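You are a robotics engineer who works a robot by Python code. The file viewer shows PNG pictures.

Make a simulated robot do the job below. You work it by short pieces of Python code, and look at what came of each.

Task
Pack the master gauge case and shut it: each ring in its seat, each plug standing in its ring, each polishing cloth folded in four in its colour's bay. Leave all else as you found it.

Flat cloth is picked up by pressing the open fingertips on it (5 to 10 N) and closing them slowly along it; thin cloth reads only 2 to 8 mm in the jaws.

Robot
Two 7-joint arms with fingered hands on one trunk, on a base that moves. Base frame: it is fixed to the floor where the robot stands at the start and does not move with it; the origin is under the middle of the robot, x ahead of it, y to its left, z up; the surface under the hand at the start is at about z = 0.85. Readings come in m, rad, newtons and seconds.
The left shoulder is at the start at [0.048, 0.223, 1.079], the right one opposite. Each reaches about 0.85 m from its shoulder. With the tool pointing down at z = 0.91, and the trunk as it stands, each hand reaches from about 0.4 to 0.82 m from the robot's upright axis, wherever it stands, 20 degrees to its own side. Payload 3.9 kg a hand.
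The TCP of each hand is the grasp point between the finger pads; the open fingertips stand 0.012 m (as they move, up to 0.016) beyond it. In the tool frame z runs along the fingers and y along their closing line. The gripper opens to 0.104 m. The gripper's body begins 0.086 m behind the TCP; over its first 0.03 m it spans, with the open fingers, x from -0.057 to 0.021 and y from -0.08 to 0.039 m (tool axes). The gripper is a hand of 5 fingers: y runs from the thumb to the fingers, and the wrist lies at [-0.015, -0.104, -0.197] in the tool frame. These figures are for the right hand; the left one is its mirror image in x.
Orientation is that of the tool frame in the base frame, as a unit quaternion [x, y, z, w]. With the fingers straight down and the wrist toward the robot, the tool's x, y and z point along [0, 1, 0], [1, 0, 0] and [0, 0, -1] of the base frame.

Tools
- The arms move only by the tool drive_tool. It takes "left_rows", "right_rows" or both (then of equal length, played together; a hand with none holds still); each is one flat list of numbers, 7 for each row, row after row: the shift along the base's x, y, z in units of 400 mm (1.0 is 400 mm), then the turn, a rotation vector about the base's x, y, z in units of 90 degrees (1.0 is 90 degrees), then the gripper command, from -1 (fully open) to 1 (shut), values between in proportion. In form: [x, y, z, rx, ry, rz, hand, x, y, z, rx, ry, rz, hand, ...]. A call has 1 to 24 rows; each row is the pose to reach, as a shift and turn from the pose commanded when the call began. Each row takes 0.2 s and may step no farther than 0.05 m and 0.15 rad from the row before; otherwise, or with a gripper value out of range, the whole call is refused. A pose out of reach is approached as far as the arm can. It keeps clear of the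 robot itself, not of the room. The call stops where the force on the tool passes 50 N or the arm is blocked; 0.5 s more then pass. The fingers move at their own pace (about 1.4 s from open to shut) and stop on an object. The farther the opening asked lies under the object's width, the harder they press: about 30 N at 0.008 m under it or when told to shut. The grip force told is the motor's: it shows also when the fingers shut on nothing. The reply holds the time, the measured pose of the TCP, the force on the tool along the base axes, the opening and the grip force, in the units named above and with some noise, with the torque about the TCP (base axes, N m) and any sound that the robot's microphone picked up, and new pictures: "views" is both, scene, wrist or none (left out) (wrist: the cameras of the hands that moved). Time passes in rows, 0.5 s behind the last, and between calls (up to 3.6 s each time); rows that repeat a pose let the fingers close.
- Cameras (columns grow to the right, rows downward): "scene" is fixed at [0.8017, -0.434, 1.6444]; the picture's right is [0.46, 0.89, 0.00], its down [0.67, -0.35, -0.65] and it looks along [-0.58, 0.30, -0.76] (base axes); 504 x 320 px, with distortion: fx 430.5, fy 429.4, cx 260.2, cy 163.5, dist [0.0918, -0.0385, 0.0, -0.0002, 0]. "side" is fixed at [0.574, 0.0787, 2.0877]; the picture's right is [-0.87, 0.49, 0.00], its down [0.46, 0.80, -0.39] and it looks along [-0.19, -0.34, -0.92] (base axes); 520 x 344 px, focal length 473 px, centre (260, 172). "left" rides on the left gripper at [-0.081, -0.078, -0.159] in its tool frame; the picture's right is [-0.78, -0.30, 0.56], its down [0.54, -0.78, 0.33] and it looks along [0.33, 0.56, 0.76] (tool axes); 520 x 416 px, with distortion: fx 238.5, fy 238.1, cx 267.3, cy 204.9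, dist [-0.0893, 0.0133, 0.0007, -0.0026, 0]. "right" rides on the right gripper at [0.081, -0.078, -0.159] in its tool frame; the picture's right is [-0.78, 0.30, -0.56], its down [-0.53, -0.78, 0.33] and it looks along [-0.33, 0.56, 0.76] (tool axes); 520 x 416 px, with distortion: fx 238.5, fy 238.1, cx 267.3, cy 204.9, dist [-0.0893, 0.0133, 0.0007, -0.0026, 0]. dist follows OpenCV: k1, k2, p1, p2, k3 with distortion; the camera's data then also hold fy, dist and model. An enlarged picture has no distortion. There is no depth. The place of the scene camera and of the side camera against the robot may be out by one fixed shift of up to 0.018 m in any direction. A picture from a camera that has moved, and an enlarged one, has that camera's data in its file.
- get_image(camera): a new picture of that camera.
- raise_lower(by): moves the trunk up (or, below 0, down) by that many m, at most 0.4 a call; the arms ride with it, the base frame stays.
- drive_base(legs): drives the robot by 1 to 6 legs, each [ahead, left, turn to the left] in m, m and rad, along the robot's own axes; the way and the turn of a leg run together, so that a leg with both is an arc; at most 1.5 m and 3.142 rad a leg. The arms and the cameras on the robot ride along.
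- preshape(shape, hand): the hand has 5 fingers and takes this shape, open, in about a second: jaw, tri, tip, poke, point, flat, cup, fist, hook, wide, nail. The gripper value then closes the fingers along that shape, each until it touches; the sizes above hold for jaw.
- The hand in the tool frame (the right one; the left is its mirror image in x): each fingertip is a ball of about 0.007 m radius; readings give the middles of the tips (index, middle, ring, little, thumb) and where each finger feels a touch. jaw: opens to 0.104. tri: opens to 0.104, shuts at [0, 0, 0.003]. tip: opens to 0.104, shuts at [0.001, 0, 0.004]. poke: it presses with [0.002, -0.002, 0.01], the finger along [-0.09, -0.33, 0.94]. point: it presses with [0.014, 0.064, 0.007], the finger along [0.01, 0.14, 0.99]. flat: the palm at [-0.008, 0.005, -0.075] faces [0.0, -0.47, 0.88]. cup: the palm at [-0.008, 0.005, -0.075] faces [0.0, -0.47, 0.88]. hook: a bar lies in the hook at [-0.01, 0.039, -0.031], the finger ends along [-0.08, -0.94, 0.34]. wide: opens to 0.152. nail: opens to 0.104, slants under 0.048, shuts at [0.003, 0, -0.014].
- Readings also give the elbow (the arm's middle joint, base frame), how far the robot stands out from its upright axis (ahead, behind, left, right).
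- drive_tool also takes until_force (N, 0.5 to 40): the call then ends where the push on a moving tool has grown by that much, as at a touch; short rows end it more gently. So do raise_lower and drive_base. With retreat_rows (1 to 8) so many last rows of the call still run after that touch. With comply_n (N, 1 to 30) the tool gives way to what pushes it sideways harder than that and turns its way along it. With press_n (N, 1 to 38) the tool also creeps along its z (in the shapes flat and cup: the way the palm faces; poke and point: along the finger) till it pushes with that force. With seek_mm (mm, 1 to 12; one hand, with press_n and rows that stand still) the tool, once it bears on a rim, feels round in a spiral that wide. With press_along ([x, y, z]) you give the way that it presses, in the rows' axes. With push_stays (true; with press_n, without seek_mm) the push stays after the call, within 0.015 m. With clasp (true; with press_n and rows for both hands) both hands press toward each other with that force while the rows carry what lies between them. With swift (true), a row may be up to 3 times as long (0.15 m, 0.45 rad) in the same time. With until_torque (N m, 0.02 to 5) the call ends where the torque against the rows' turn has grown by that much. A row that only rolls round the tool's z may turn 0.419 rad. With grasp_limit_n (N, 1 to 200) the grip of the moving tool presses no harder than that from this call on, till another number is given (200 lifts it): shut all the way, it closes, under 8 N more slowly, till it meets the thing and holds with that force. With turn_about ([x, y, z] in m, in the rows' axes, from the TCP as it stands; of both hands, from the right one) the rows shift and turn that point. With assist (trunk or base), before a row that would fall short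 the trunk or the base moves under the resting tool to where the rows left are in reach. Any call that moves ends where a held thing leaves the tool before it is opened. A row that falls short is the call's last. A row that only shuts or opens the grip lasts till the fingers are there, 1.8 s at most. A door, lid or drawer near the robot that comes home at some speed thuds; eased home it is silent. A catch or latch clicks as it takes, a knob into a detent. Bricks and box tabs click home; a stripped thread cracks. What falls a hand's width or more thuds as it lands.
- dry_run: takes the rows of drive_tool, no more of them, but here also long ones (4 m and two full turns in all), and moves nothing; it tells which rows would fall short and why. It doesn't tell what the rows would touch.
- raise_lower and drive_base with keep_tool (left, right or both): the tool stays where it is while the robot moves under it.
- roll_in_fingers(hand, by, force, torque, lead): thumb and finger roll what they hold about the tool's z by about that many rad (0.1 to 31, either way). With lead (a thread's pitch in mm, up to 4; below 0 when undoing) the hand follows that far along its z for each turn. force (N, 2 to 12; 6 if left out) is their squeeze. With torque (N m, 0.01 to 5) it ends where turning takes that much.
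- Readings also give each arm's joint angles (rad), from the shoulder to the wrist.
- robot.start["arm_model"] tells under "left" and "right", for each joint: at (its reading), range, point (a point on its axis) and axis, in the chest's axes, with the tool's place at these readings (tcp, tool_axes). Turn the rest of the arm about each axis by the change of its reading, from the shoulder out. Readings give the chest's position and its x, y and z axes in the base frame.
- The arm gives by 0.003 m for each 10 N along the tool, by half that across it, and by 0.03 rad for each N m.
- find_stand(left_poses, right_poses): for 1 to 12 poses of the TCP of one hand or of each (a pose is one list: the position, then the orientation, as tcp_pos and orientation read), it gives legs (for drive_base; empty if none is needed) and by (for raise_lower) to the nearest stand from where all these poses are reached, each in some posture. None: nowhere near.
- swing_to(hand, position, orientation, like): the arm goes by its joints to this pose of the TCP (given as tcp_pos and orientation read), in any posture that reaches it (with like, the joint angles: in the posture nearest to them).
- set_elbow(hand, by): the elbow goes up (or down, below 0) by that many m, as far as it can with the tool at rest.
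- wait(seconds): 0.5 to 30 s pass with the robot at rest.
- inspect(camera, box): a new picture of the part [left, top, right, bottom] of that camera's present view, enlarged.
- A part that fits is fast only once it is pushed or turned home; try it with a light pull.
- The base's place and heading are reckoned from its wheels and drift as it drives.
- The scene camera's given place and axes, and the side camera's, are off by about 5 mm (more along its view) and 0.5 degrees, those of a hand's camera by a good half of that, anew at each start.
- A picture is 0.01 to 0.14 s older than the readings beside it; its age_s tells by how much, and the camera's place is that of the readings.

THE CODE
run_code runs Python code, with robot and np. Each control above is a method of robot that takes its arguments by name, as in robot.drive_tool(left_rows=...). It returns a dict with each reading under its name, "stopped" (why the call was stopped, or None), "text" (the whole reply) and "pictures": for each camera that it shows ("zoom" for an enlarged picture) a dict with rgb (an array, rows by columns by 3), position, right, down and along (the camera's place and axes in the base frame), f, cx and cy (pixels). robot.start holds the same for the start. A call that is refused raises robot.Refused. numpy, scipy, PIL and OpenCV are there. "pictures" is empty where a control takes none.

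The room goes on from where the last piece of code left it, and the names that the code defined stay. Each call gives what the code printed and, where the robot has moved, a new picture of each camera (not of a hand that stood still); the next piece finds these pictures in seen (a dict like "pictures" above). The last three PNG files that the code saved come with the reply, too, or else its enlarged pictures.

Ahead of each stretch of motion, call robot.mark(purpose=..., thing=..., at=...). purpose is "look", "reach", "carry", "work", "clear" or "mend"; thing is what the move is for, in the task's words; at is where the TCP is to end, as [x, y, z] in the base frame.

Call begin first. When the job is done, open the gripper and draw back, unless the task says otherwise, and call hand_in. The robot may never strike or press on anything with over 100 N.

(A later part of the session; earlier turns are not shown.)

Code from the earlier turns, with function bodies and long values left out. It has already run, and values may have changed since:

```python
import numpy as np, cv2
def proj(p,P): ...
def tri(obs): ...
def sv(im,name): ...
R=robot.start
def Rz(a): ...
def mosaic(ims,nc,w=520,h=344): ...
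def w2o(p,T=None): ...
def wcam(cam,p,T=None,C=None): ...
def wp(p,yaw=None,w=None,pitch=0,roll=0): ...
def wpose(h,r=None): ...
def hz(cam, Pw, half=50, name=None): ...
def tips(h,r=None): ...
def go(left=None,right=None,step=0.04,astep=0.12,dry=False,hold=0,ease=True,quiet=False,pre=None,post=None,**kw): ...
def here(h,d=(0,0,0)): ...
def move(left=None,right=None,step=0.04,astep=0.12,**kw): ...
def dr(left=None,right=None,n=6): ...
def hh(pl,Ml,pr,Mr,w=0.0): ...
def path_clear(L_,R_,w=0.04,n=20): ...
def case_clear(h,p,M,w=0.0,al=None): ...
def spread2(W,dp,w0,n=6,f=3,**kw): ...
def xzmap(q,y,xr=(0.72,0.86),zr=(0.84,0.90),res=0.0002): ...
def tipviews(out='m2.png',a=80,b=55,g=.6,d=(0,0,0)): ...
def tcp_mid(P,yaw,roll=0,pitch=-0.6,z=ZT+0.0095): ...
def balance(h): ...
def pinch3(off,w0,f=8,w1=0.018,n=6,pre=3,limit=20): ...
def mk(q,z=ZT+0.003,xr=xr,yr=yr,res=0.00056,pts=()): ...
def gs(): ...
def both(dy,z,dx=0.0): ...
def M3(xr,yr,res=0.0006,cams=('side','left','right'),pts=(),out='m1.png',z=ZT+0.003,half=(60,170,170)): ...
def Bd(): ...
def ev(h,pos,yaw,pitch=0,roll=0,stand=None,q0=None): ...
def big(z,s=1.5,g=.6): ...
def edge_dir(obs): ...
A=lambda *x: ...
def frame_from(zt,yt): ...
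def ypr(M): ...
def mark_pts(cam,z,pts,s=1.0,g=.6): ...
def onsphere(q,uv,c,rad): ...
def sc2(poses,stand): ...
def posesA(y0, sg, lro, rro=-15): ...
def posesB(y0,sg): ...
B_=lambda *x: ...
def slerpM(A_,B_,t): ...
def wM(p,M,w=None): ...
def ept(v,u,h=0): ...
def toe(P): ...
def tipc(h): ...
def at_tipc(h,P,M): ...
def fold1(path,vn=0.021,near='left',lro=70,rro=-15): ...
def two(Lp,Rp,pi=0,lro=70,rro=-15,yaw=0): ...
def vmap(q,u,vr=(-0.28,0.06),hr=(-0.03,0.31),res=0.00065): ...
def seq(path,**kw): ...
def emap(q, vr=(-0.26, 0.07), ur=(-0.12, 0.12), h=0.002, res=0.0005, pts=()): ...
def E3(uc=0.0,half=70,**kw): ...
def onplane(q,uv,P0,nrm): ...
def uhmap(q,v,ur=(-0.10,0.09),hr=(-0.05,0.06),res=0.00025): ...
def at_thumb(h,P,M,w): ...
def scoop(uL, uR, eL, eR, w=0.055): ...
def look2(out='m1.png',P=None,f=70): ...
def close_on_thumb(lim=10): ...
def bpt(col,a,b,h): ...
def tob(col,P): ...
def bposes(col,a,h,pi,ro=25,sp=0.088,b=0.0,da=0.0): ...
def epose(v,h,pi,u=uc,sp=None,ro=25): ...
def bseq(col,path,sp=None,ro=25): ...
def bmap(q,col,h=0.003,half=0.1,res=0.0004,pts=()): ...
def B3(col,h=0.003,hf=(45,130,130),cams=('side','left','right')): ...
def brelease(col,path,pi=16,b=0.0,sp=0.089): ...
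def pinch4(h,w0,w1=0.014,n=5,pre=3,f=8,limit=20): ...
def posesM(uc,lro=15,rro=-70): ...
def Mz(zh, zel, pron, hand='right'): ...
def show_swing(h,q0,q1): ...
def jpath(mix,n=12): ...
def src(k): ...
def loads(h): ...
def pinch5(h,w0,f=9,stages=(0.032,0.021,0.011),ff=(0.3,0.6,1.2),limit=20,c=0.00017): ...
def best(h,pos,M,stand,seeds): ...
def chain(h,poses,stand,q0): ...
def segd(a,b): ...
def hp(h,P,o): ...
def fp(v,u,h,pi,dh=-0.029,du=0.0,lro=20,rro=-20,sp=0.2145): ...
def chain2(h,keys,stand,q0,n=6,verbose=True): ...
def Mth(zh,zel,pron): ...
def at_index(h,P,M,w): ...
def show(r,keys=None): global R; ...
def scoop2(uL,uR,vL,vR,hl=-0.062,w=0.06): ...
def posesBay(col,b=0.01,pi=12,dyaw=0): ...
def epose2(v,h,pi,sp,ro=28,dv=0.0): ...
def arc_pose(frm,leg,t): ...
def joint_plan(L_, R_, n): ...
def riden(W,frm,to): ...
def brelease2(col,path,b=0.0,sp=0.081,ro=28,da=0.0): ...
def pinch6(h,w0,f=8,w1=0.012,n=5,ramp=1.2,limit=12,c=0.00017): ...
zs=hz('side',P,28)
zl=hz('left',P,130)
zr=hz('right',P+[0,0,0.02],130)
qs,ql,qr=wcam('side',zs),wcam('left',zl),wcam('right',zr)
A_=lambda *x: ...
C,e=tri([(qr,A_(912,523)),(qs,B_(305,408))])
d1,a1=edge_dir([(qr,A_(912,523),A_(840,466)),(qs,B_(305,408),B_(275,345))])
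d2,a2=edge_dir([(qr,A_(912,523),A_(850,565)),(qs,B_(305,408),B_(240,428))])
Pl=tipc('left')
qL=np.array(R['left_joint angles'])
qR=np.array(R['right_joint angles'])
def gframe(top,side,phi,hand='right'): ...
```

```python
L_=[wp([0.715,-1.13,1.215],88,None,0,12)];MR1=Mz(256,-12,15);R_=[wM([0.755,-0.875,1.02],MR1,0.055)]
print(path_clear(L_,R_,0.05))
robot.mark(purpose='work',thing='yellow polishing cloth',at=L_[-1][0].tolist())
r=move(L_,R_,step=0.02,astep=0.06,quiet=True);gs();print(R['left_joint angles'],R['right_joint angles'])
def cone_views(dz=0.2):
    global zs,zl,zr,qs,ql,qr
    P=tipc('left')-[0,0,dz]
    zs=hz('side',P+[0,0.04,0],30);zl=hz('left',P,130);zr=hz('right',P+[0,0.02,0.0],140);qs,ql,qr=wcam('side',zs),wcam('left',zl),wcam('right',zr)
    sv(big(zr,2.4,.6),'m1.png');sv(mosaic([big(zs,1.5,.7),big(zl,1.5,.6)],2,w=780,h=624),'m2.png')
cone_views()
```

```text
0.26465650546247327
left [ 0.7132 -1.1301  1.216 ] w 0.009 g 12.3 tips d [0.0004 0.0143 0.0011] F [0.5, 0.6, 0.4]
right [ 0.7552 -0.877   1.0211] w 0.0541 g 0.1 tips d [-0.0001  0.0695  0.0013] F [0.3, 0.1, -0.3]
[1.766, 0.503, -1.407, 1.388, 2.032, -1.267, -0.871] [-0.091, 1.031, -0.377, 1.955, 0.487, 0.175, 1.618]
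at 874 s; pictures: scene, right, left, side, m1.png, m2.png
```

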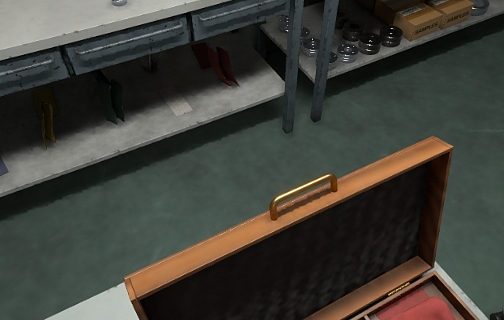

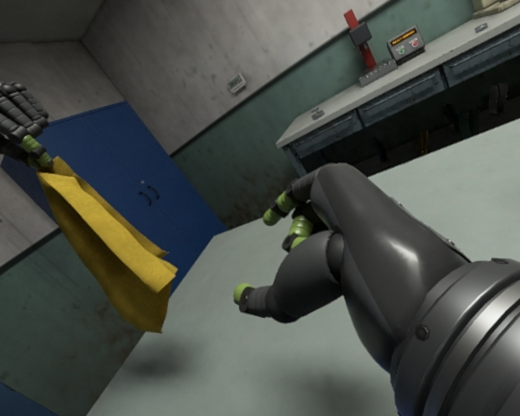

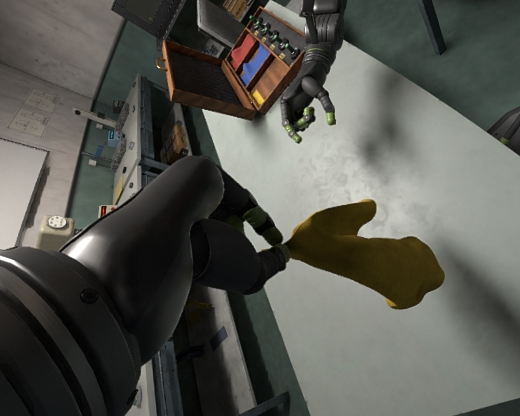

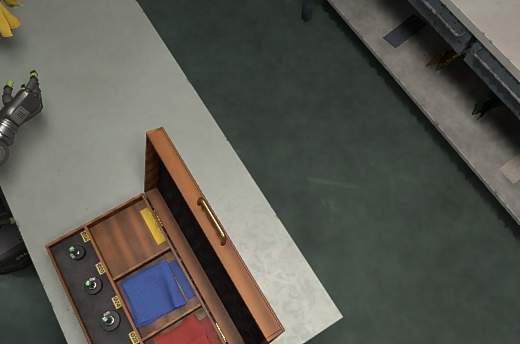

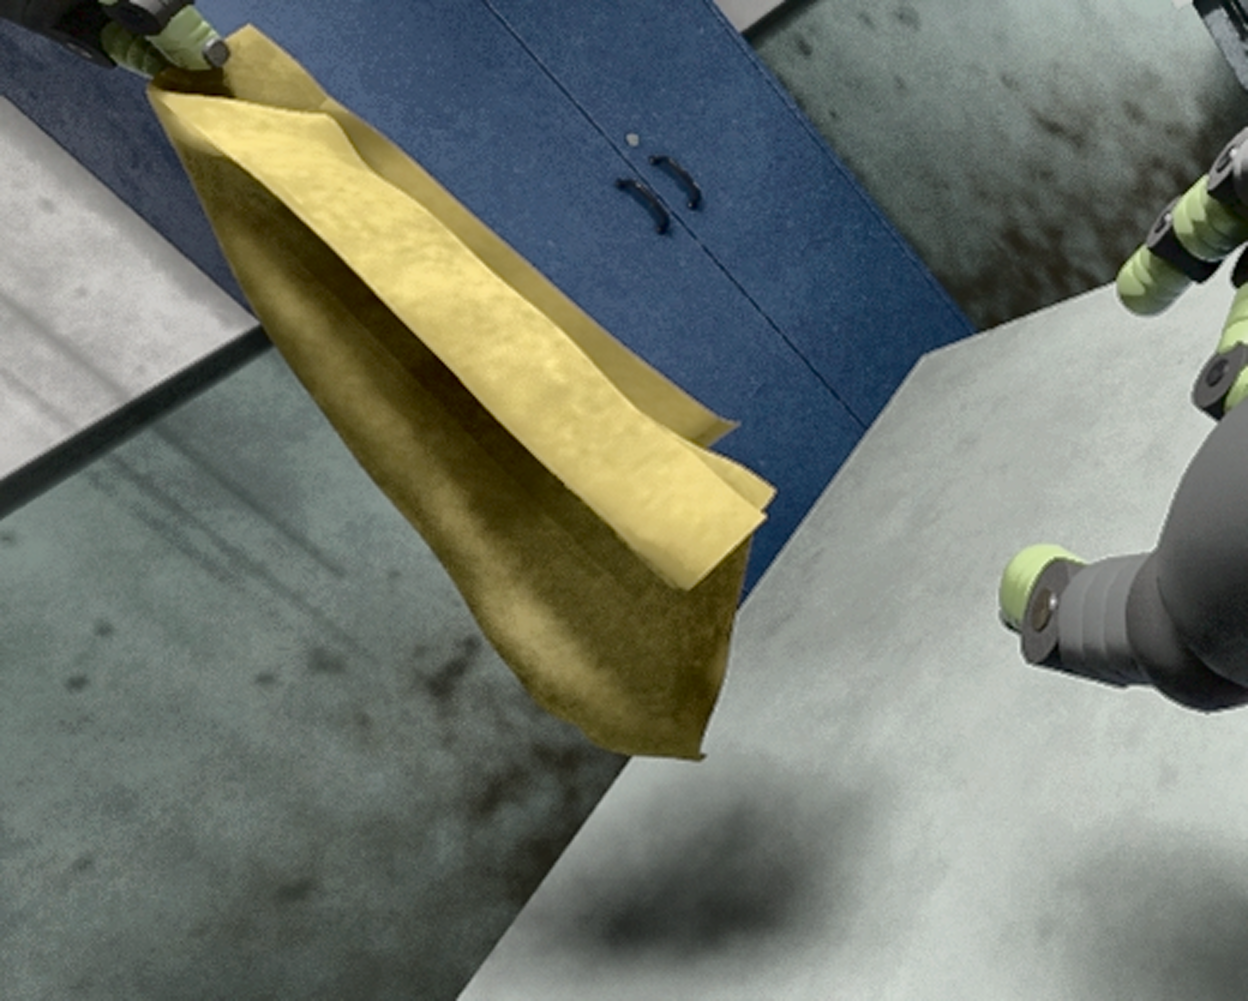

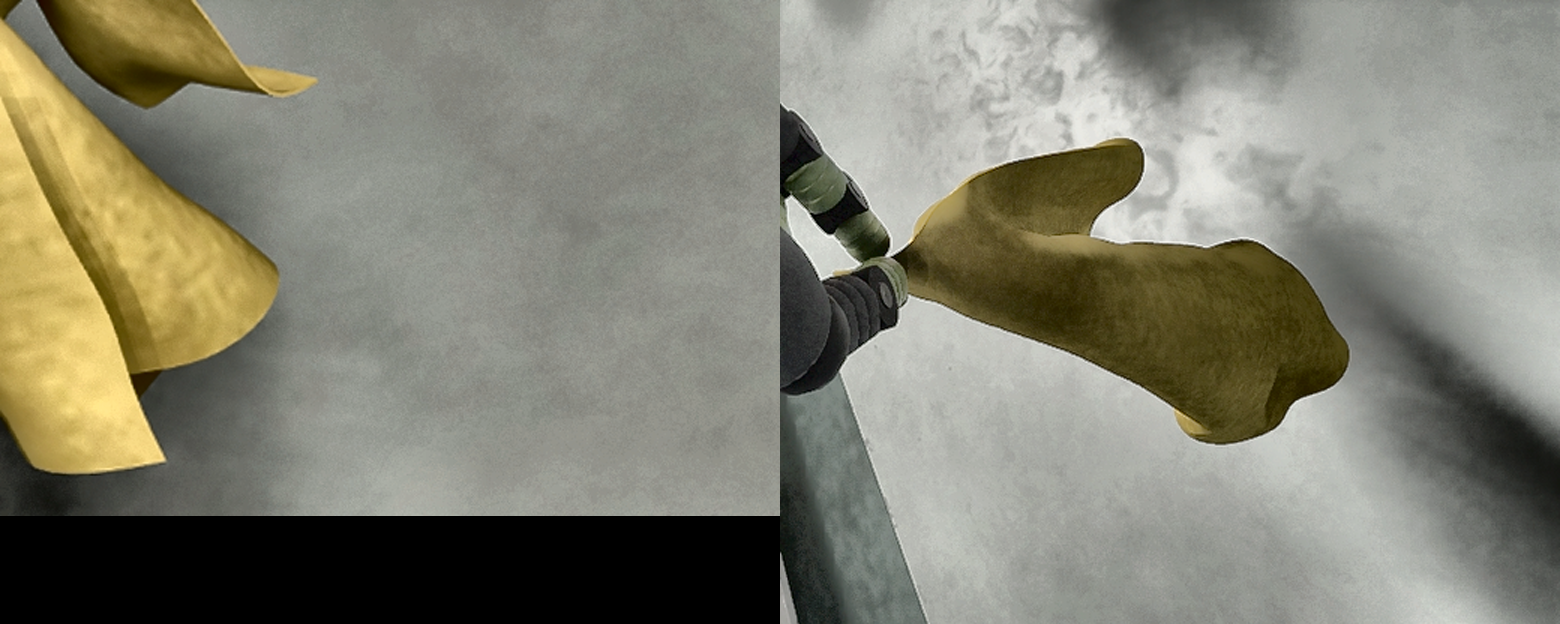

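```python
Pl=tipc('left')
def hel(d): return (round(float(np.degrees(np.arctan2(d[1],d[0]))%360)),round(float(np.degrees(np.arcsin(d[2]/np.linalg.norm(d))))))
C,e=tri([(qr,A_(765,515)),(qs,B_(165,461))]);print('C2',C.round(4),e,np.linalg.norm(C-Pl))
d1,a1=edge_dir([(qr,A_(765,515),A_(700,455)),(qs,B_(165,461),B_(135,390))]);d2,a2=edge_dir([(qr,A_(765,515),A_(712,568)),(qs,B_(165,461),B_(80,472))])
print(hel(d1),a1,hel(d2),a2,np.degrees(np.arccos(d1@d2)))
print('lobe',tri([(qr,A_(775,492)),(qs,B_(277,285))]))
C4,e=tri([(qr,A_(738,424)),(qs,B_(318,78))]);print('C4',C4.round(4),e,np.linalg.norm(C4-Pl))
print('tip',tri([(qr,A_(704,757)),(qs,B_(135,402))]))
```

```text
C2 [ 0.7365 -1.0396  1.002 ] [0.0012, 0.0012] 0.2312302014340624
(248, 64) 28.175912833783613 (340, 1) 29.022609313315098 90.51033178759127
lobe (array([ 0.70075892, -1.09144359,  0.98497293]), [0.0007, 0.0007])
C4 [ 0.6718 -1.1259  1.0029] [0.0017, 0.0017] 0.2148151183918624
tip (array([ 0.75528971, -1.16222491,  0.90740347]), [0.0063, 0.0063])
at 874 s; pictures: none, as the robot has not moved
```

```python
Z_=Rz(-30);Pn=np.array([0.73,-1.13,Pl[2]]);pl,Ml=wpose('left');Ml1=Z_@Ml
L_=[wM(at_tipc('left',Pn,Ml1),Ml1)]
Cn=Pn+Z_@(C-Pl);e1,e2=Z_@d1,Z_@d2;MG=gframe(e1,e2,-3);G=Cn+(e1+e2)*0.016
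S0=G-MG[:,2]*0.065
pr,Mr=wpose('right')
R_=[wM((pr+S0)/2+[-0.015,0.02,0],slerpM(Mr,MG,0.6),0.05),wM(S0,MG,0.045)]
print(Cn.round(3),S0.round(3),ypr(MG),path_clear(L_,R_,0.05),dr(L_,R_+[wM(G,MG,0.03)],n=14))
```

```text
[ 0.795 -1.063  1.002] [ 0.757 -1.031  1.019] (np.float64(220.5), np.float64(-26.4), np.float64(87.8)) 0.18839508079108067 every row is in reach
at 874 s; pictures: scene, side
```

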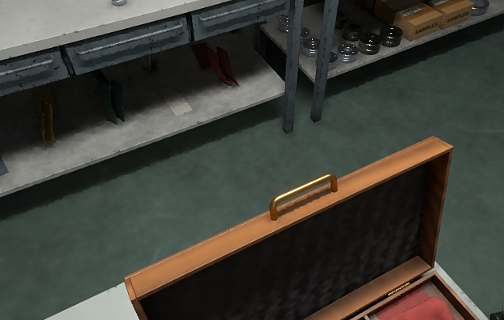

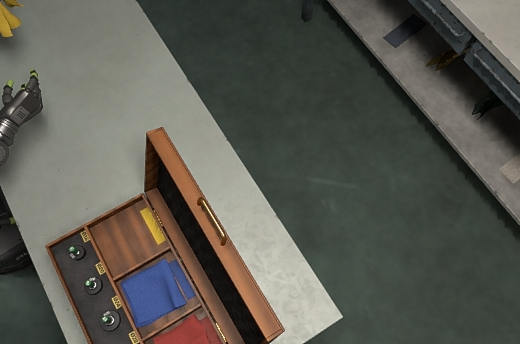

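```python
robot.mark(purpose='reach',thing='yellow polishing cloth',at=w2o(G).tolist())
r=move(L_,R_,step=0.022,astep=0.08,quiet=True);gs();print(R['left_joint angles'],R['right_joint angles'])
zr=hz('right',Cn,75);zl=hz('left',Cn,70);zs=hz('side',Cn,28);qs,ql,qr=wcam('side',zs),wcam('left',zl),wcam('right',zr)
def dot(im,q,P,s):
    im=np.ascontiguousarray(im)
    for p in P: u,v=proj(q,p)[0]*s;cv2.circle(im,(int(u),int(v)),5,(255,0,0),1)
    return im
sv(mosaic([dot(big(zr,1.5,.6),qr,[Cn],1.5),dot(big(zl,1.5,.6),ql,[Cn],1.5)],2,w=780,h=624),'m1.png');sv(dot(big(zs,1.5,.7),qs,[Cn],1.5),'m2.png')
```

```text
left [ 0.7311 -1.1286  1.2166] w 0.0089 g 12.1 tips d [0.0004 0.0143 0.0011] F [-0.3, -0.3, 0.0]
right [ 0.7578 -1.0304  1.0189] w 0.0449 g 0.1 tips d [0.0003 0.0597 0.0022] F [-0.2, -0.3, -0.3]
[1.721, 0.391, -1.33, 1.175, 2.199, -1.588, -1.396] [1.435, 0.7, -2.039, 1.365, 0.108, 0.845, 2.997]
at 878 s; pictures: scene, right, left, side, m1.png, m2.png
```

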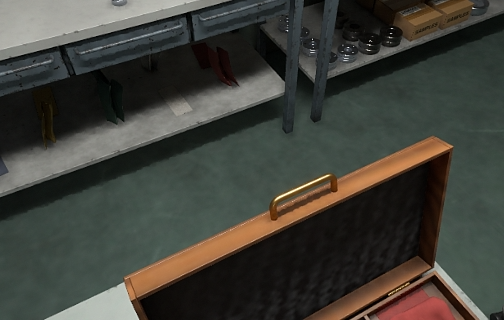

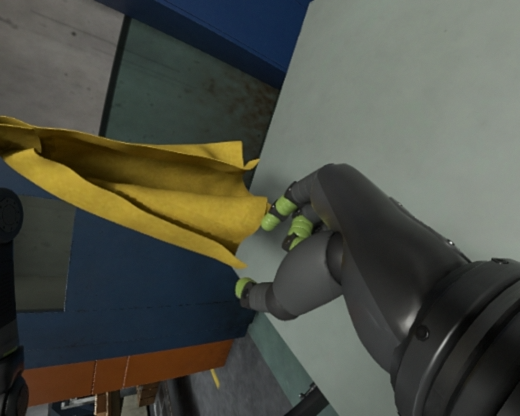

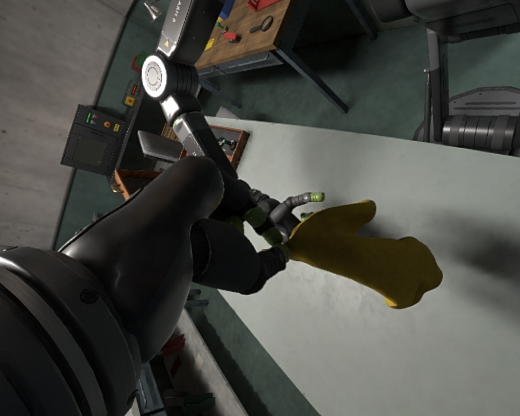

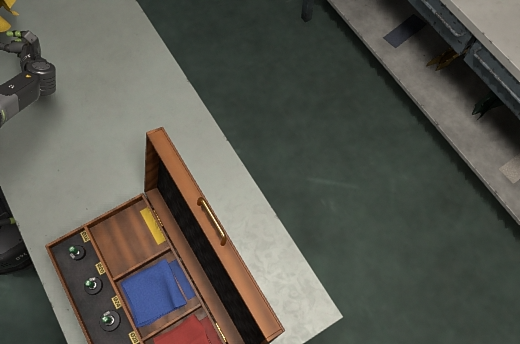

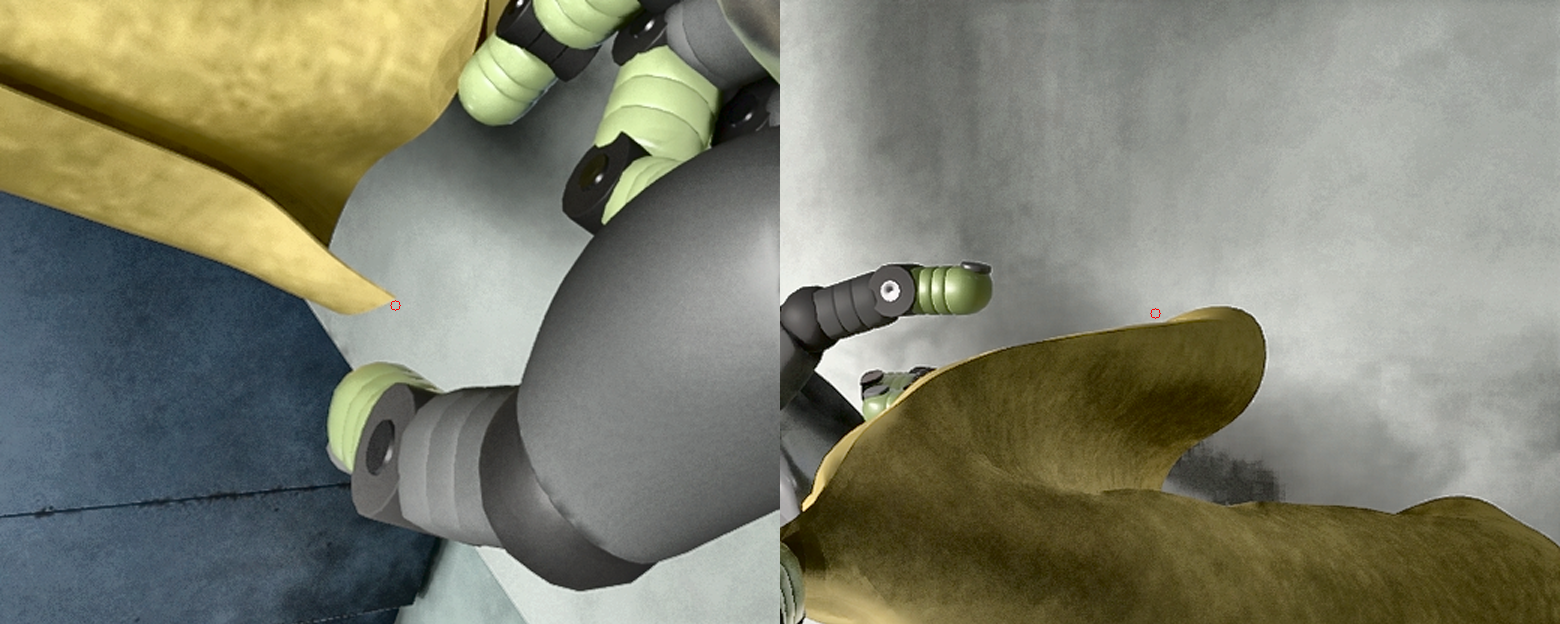

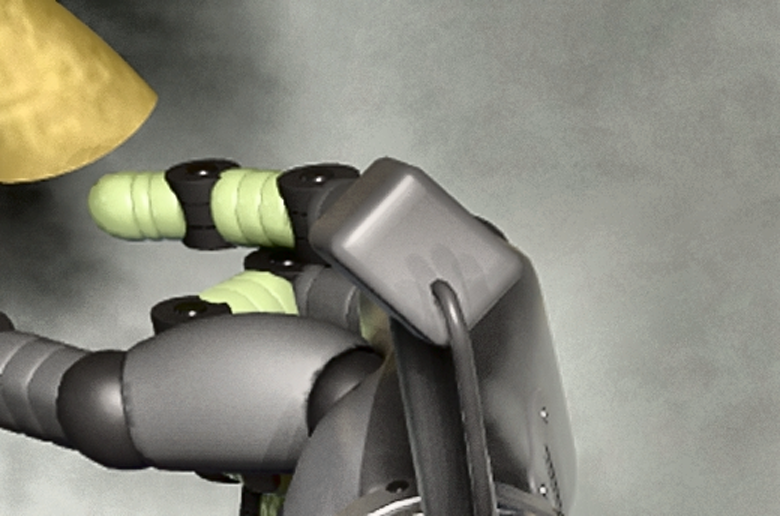

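```python
import linecache
gs();print(R['left_joint angles'],R['right_joint angles'])
zr=hz('right',Cn,75);zl=hz('left',Cn,70);zs=hz('side',Cn,28);qs,ql,qr=wcam('side',zs),wcam('left',zl),wcam('right',zr)
pts=[Cn,Cn+e1*0.03,Cn+e2*0.03,G]
sv(mosaic([dot(big(zr,1.5,.6),qr,pts,1.5),dot(big(zl,1.5,.6),ql,pts,1.5)],2,w=780,h=624),'m1.png');sv(dot(big(zs,1.5,.7),qs,pts,1.5),'m2.png')
sv(mosaic([big(robot.get_image(camera=c)['pictures'][c],1.5,.6) for c in('left','right')],2,w=780,h=624),'m3.png')
print(dr(None,[wM(G,MG,0.03)],n=6))
print(MG.round(2),e1.round(2),e2.round(2))
```

```text
left [ 0.7311 -1.1286  1.2166] w 0.0089 g 12.1 tips d [0.0004 0.0143 0.0011] F [-0.3, -0.3, 0.0]
right [ 0.7578 -1.0304  1.0189] w 0.0449 g 0.1 tips d [0.0003 0.0597 0.0022] F [-0.2, -0.3, -0.3]
[1.721, 0.391, -1.33, 1.175, 2.199, -1.588, -1.396] [1.435, 0.7, -2.039, 1.365, 0.108, 0.845, 2.997]
every row is in reach
[[-0.31 -0.68  0.66]
 [-0.32 -0.58 -0.75]
 [ 0.9  -0.44 -0.03]] [-0.35 -0.27  0.9 ] [ 0.64 -0.76  0.01]
at 880 s; pictures: scene, side, m1.png, m2.png, m3.png
```

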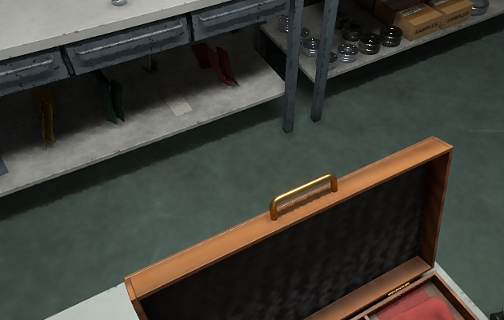

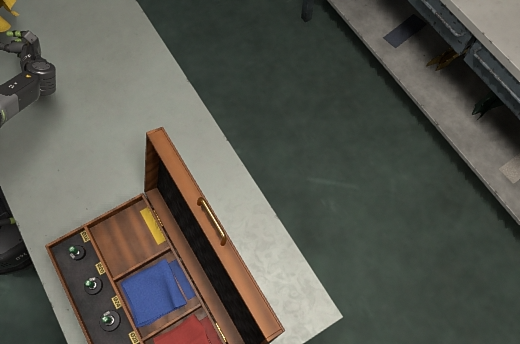

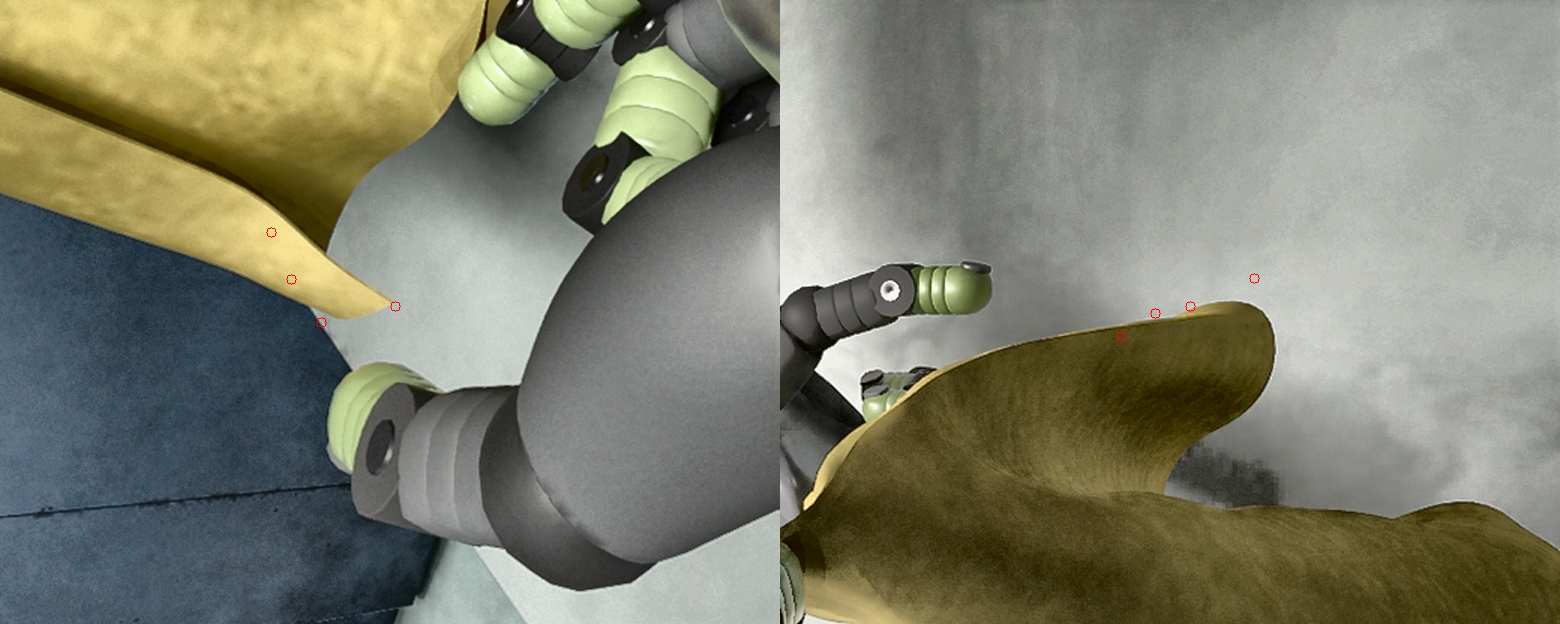

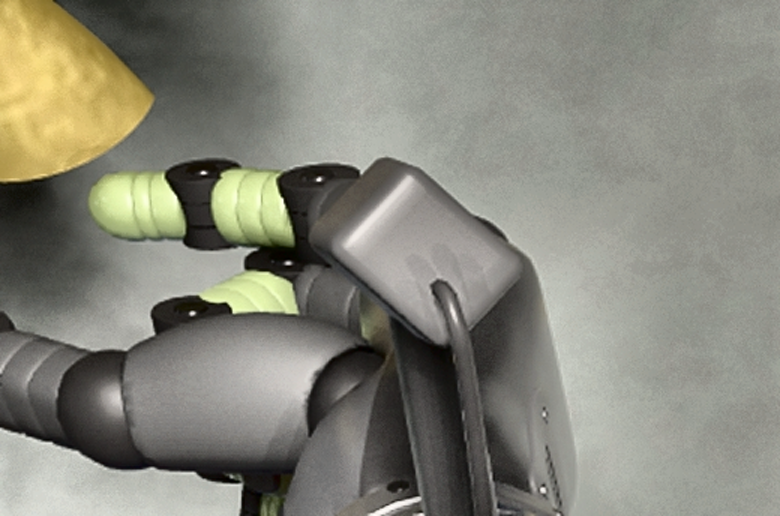

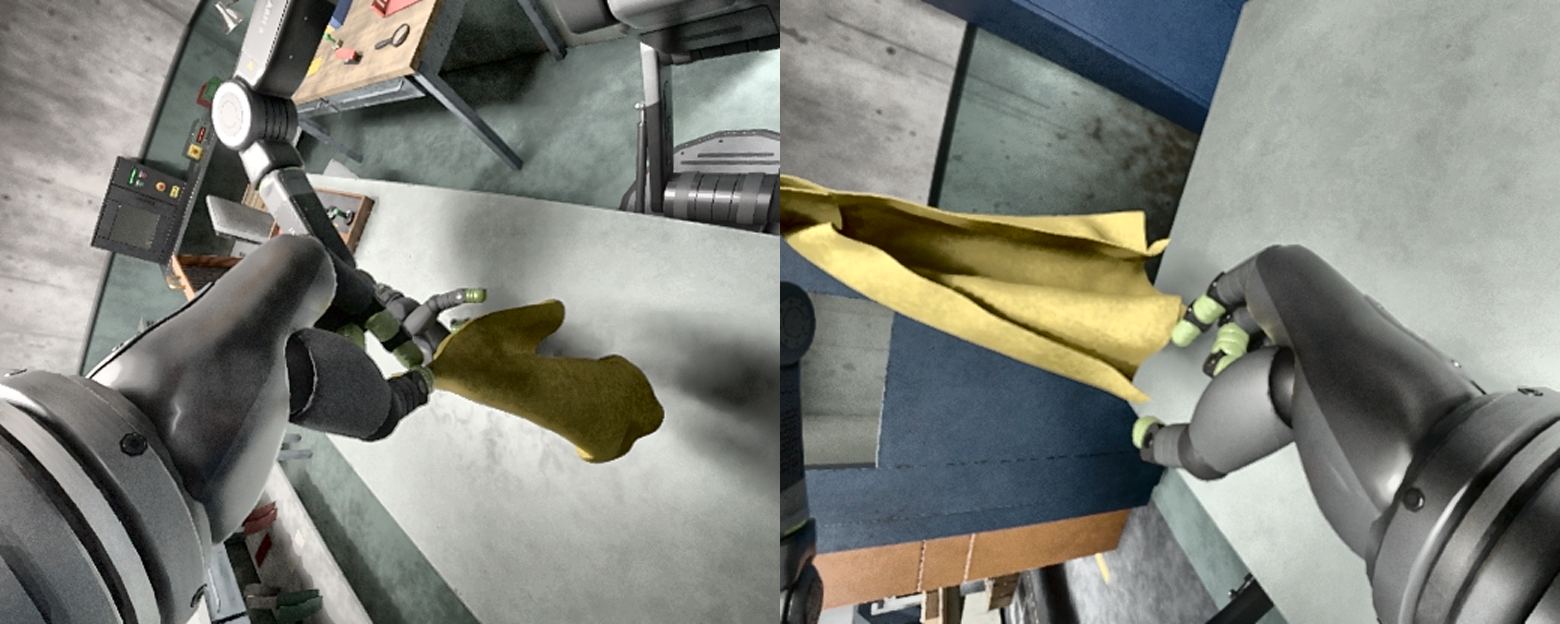

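```python
robot.mark(purpose='reach',thing='yellow polishing cloth',at=w2o(G).tolist())
r=move(right=[wM(G-MG[:,2]*0.03,MG,0.036),wM(G,MG,0.03)],step=0.01,quiet=True);gs();print(R['right_joint angles'],ypr(wpose('right')[1]),ypr(MG))
zr=hz('right',G,65);zl=hz('left',G,55);ql,qr=wcam('left',zl),wcam('right',zr)
pts=[Cn,G]
sv(mosaic([dot(big(zr,1.5,.6),qr,pts,1.5),dot(big(zl,1.5,.6),ql,pts,1.5)],2,w=780,h=624),'m1.png')
```

```text
left [ 0.7313 -1.1287  1.2167] w 0.0089 g 12.3 tips d [0.0004 0.0143 0.0011] F [0.9, 0.2, 0.2]
right [ 0.7991 -1.0793  1.0156] w 0.0309 g 0.1 tips d [0.0005 0.0449 0.0006] F [-0.3, -0.4, -0.6]
[1.452, 0.66, -2.073, 1.532, 0.178, 0.658, 2.943] (np.float64(220.5), np.float64(-26.6), np.float64(87.9)) (np.float64(220.5), np.float64(-26.4), np.float64(87.8))
at 883 s; pictures: scene, right, side, m1.png
```

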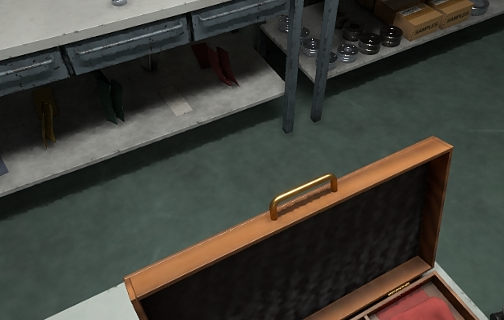

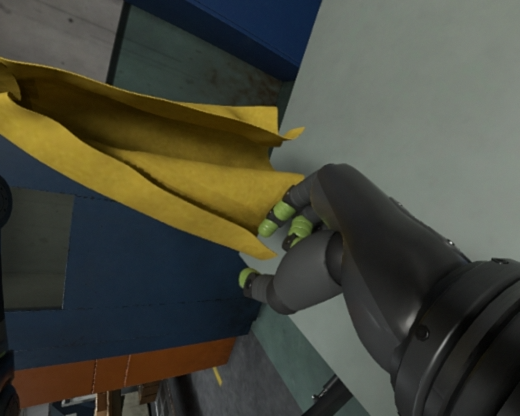

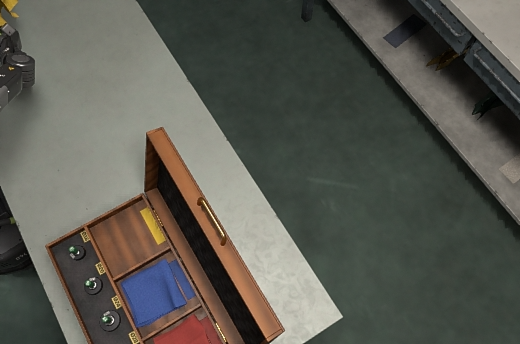

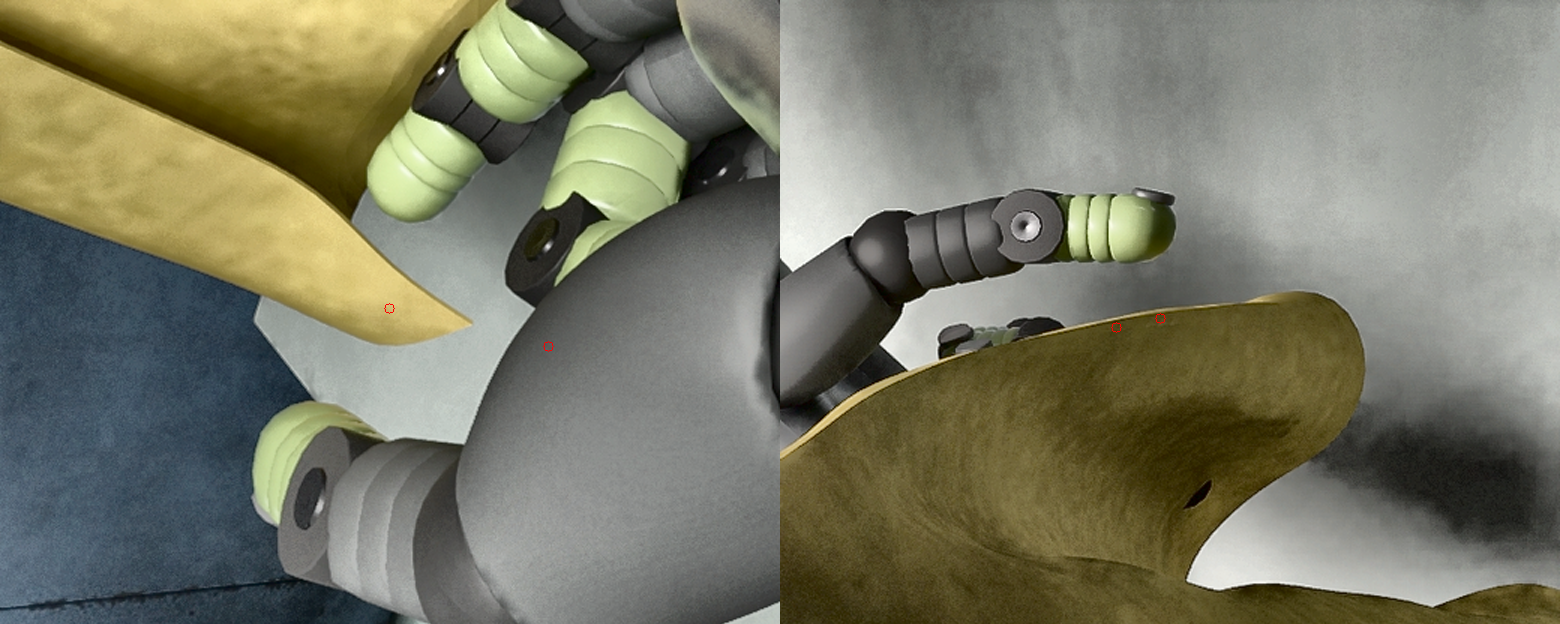

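```python
c_prev=qr['position']-MG[:,2]*0.065
def ray(q,uv):
    d=q['along']+q['right']*(uv[0]-q['cx'])/q['f']+q['down']*(uv[1]-q['cy'])/q['f'];return d/np.linalg.norm(d)
d0=(Cn-c_prev)/np.linalg.norm(Cn-c_prev);d1_=ray(qr,B_(470,322))
A=np.c_[d0,-d1_];t=np.linalg.lstsq(A,qr['position']-c_prev,rcond=None)[0]
P0=c_prev+d0*t[0];P1=qr['position']+d1_*t[1];print(P0.round(4),P1.round(4),np.linalg.norm(P0-P1))
pr,Mr=wpose('right');print('in tool',(Mr.T@(P1-pr)).round(4),'Cn in tool',(Mr.T@(Cn-pr)).round(4))
T=tips('right');print([(proj(ql,t_)[0]*1.5+[780,0]).round() for t_ in T],(proj(ql,P1)[0]*1.5+[780,0]).round())
print(R['text'])
```

```text
[ 0.8255 -1.1066  0.9694] [ 0.8209 -1.112   0.9723] 0.007643510313888067
in tool [-0.0352  0.0235  0.0404] Cn in tool [-0.0161 -0.0006 -0.0143]
[array([1216.,  410.]), array([977., 369.]), array([963., 352.]), array([953., 351.]), array([1130.,  224.])] [1415.  324.]
time: 882.5
left_tcp_pos: [0.7521, -1.1156, 1.2167]
left_orientation: [0.299, 0.949, 0.031, -0.098]
left_contact_force: [0.9, 0.2, 0.2]
left_torque: [-0.01, 0.02, 0.01]
left_gripper_width: 0.0089
left_grip_force: 12.3
left_shape: tip
left_fingertips: [[-0.0006, 0.0072, 0.0029], [0.0084, -0.0021, -0.059], [0.025, -0.0035, -0.065], [0.037, -0.0067, -0.0709], [-0.001, -0.0071, 0.0018]]
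left_joint angles: [1.719, 0.391, -1.332, 1.175, 2.197, -1.588, -1.398]
left_elbow: [0.939, -1.3987, 1.3169]
right_tcp_pos: [0.8222, -1.0696, 1.0156]
right_orientation: [0.559, -0.452, 0.679, 0.149]
right_contact_force: [-0.3, -0.4, -0.6]
right_torque: [0.01, 0.01, -0.03]
right_gripper_width: 0.0309
right_grip_force: 0.1
right_shape: tip
right_fingertips: [[0.0013, 0.0222, 0.0036], [-0.0088, -0.0036, -0.047], [-0.0253, -0.0074, -0.0552], [-0.0354, -0.0078, -0.0618], [0.0008, -0.0227, 0.003]]
right_joint angles: [1.452, 0.66, -2.073, 1.532, 0.178, 0.658, 2.943]
right_elbow: [0.9371, -0.6564, 1.2239]
right joints allow a turn about the tool's z of: [0.175, -1.745]
trunk travel left (down, up): [-0.379, 0.012]
robot x, y, heading: [1.2373, -1.0454, -3.081]
stands out: [0.592, 0.308, 0.405, 0.49]
chest position: [1.263, -1.045, 1.268]
chest axes: [[-0.9983, -0.0586, -0.0031], [0.0586, -0.9983, 0.0004], [-0.0031, 0.0002, 1.0]]
at 883 s; pictures: none, as the robot has not moved
```

```python
import re
exec(re.search(r'def ray\(.*?\n(?=\S)',src('code3'),flags=re.S).group(0))
cr=np.array(qr['position']);dd=ray(qr,B_(470,322))[0]
cands=[cr+dd*t_ for t_ in(0.16,0.18,0.20,0.22,0.24)]
for P in cands: print(P.round(3),'tool',(Mr.T@(P-pr)).round(3),'from left pinch %.3f'%np.linalg.norm(P-tipc('left')),(proj(ql,P)[0]*1.5).round())
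zl2=hz('left',G,45);ql2=wcam('left',zl2)
zs=hz('side',G+[0,0.03,0],30);qs=wcam('side',zs)
sv(mosaic([dot(big(zl2,1.5,.45),ql2,cands,1.5),dot(big(zs,1.5,.6),qs,cands,1.5)],2,w=780,h=624),'m1.png');print([proj(qs,P)[0].round() for P in cands])
```

```text
[ 0.783 -1.048  1.03 ] tool [ 0.008 -0.013 -0.034] from left pinch 0.207 [203. 328.]
[ 0.791 -1.062  1.018] tool [-0.001 -0.006 -0.019] from left pinch 0.216 [293. 327.]
[ 0.799 -1.075  1.006] tool [-0.01   0.002 -0.003] from left pinch 0.226 [383. 326.]
[ 0.807 -1.089  0.993] tool [-0.019  0.01   0.013] from left pinch 0.237 [475. 326.]
[ 0.815 -1.102  0.981] tool [-0.029  0.018  0.029] from left pinch 0.249 [569. 325.]
[array([-83., 132.]), array([-100.,  138.]), array([-117.,  143.]), array([-134.,  149.]), array([-150.,  154.])]
at 884 s; pictures: m1.png
```

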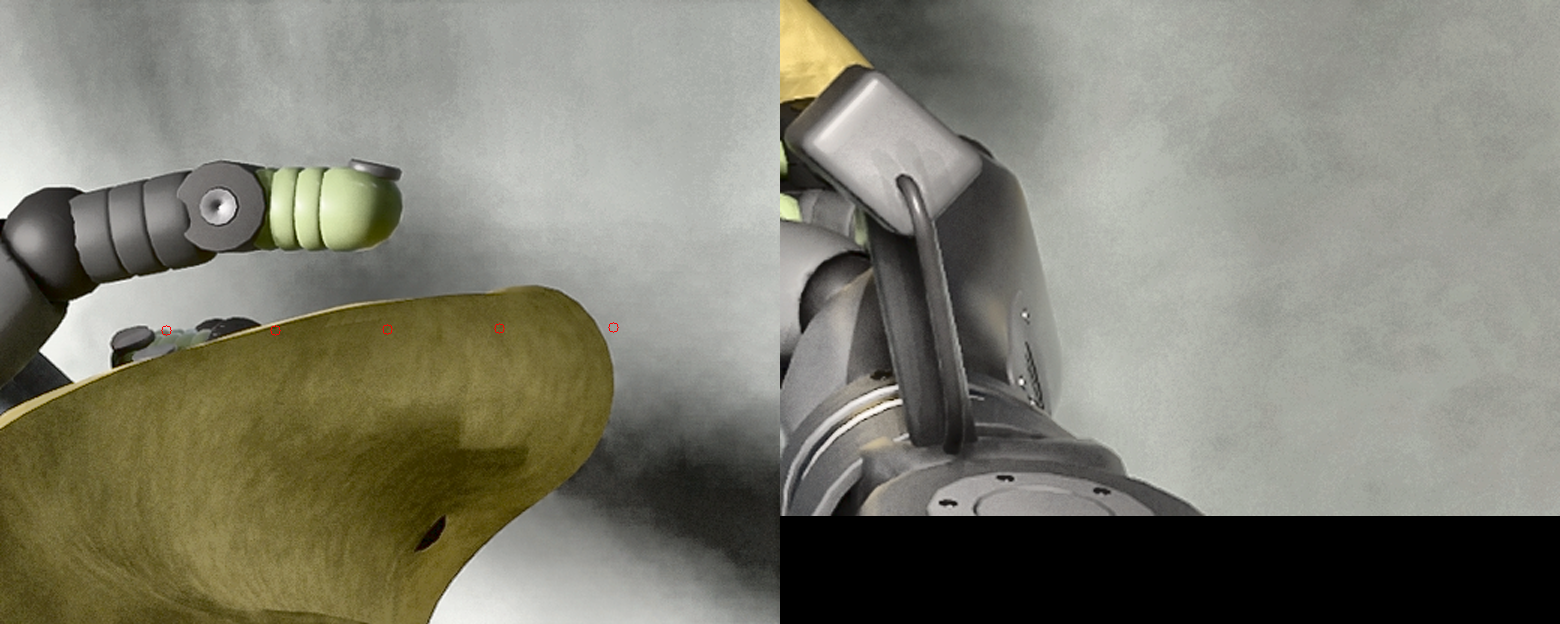

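```python
pr,Mr=wpose('right');tl=lambda P:(Mr.T@(np.array(P)-pr)).round(3)
cl=np.array(ql2['position']);d_=ray(ql2,B_(432,535))[0]
for t_ in(0.33,0.35,0.37,0.39,0.41):print('spot',tl(cl+d_*t_))
print('fold end',[tl(x) if i==0 else x for i,x in enumerate(tri([(qr,B_(380,345)),(ql2,B_(540,288))]))])
qf=wcam('right',robot.get_image(camera='right')['pictures']['right'])
cr=np.array(qf['position'])
for uv in((303,176),(275,256),(303,130),(277,108)):
    d_=ray(qf,uv)[0];print(uv,[(tl(cr+d_*t_).tolist(),round(float(np.linalg.norm(cr+d_*t_-tipc('left'))),3)) for t_ in(0.2,0.23,0.26)])
z5=hz('right',pr+Mr@[0,0.04,-0.01],60);sv(big(z5,2.0,.5),'m1.png')
```

```text
spot [0.055 0.028 0.01 ]
spot [0.036 0.032 0.004]
spot [ 0.018  0.036 -0.002]
spot [-0.001  0.039 -0.008]
spot [-0.02   0.043 -0.014]
fold end [array([-0.012,  0.004,  0.024]), [0.0003, 0.0003]]
(303, 176) [([0.006, 0.06, -0.036], 0.222), ([-0.005, 0.08, -0.017], 0.239), ([-0.017, 0.1, 0.001], 0.259)]
(275, 256) [([-0.011, 0.001, -0.002], 0.226), ([-0.025, 0.012, 0.022], 0.243), ([-0.039, 0.024, 0.046], 0.263)]
(303, 130) [([0.029, 0.083, -0.054], 0.214), ([0.021, 0.107, -0.037], 0.23), ([0.013, 0.131, -0.021], 0.249)]
(277, 108) [([0.055, 0.088, -0.05], 0.193), ([0.051, 0.112, -0.034], 0.208), ([0.047, 0.137, -0.017], 0.226)]
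at 884 s; pictures: m1.png
```

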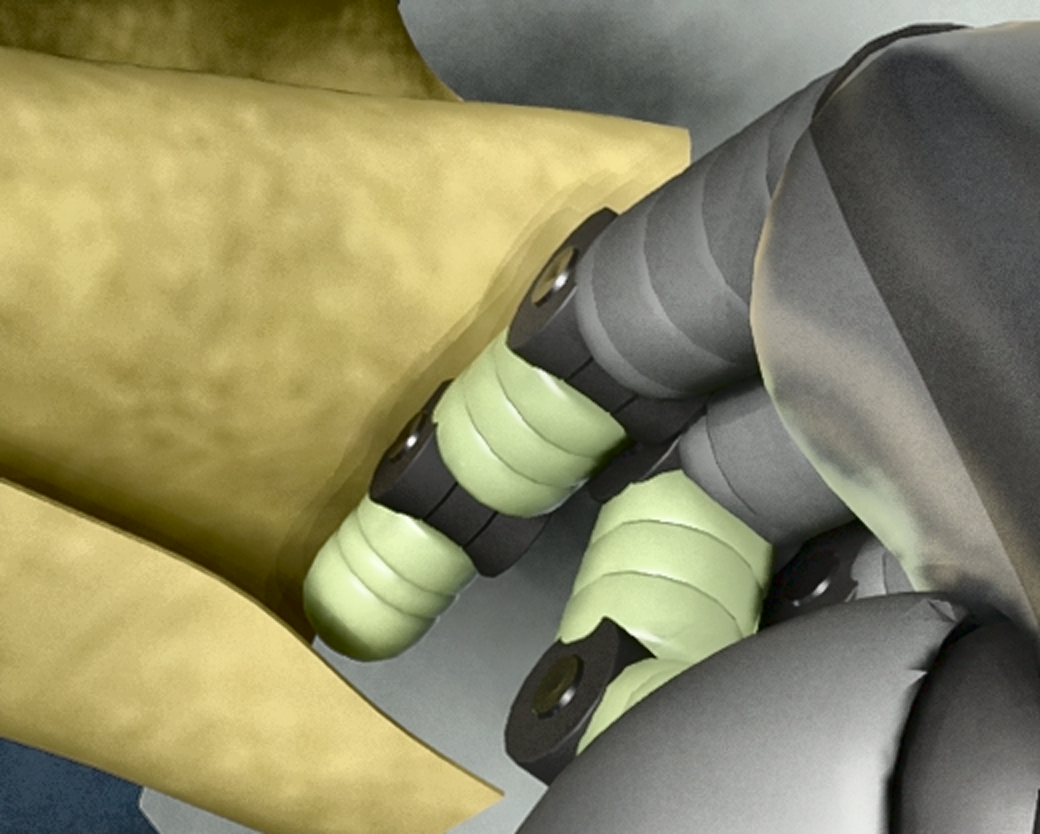

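```python
G2=G+MG@np.array([0,-0.003,0.005])
robot.mark(purpose='reach',thing='yellow polishing cloth',at=w2o(G2).tolist())
r=go(right=[wM(G+MG@np.array([0,-0.002,0.002]),MG,0.02),wM(G2,MG,0.013)],step=0.002,ease=False,quiet=True,grasp_limit_n=5);gs()
zr=hz('right',G2,55);zl=hz('left',G2,45);ql,qr=wcam('left',zl),wcam('right',zr)
pts=[G2,G2+MG@np.array([-0.015,0,-0.012])]
sv(mosaic([dot(big(zr,1.5,.6),qr,pts,1.5),dot(big(zl,1.5,.5),ql,pts,1.5)],2,w=780,h=624),'m1.png')
```

```text
left [ 0.7314 -1.1289  1.217 ] w 0.0089 g 12.2 tips d [0.0004 0.0143 0.0011] F [0.3, 0.6, -0.4]
right [ 0.8042 -1.082   1.0196] w 0.0169 g 5.1 tips d [0.0011 0.0243 0.0008] F [0.3, -1.1, 0.0]
at 885 s; pictures: scene, right, side, m1.png
```

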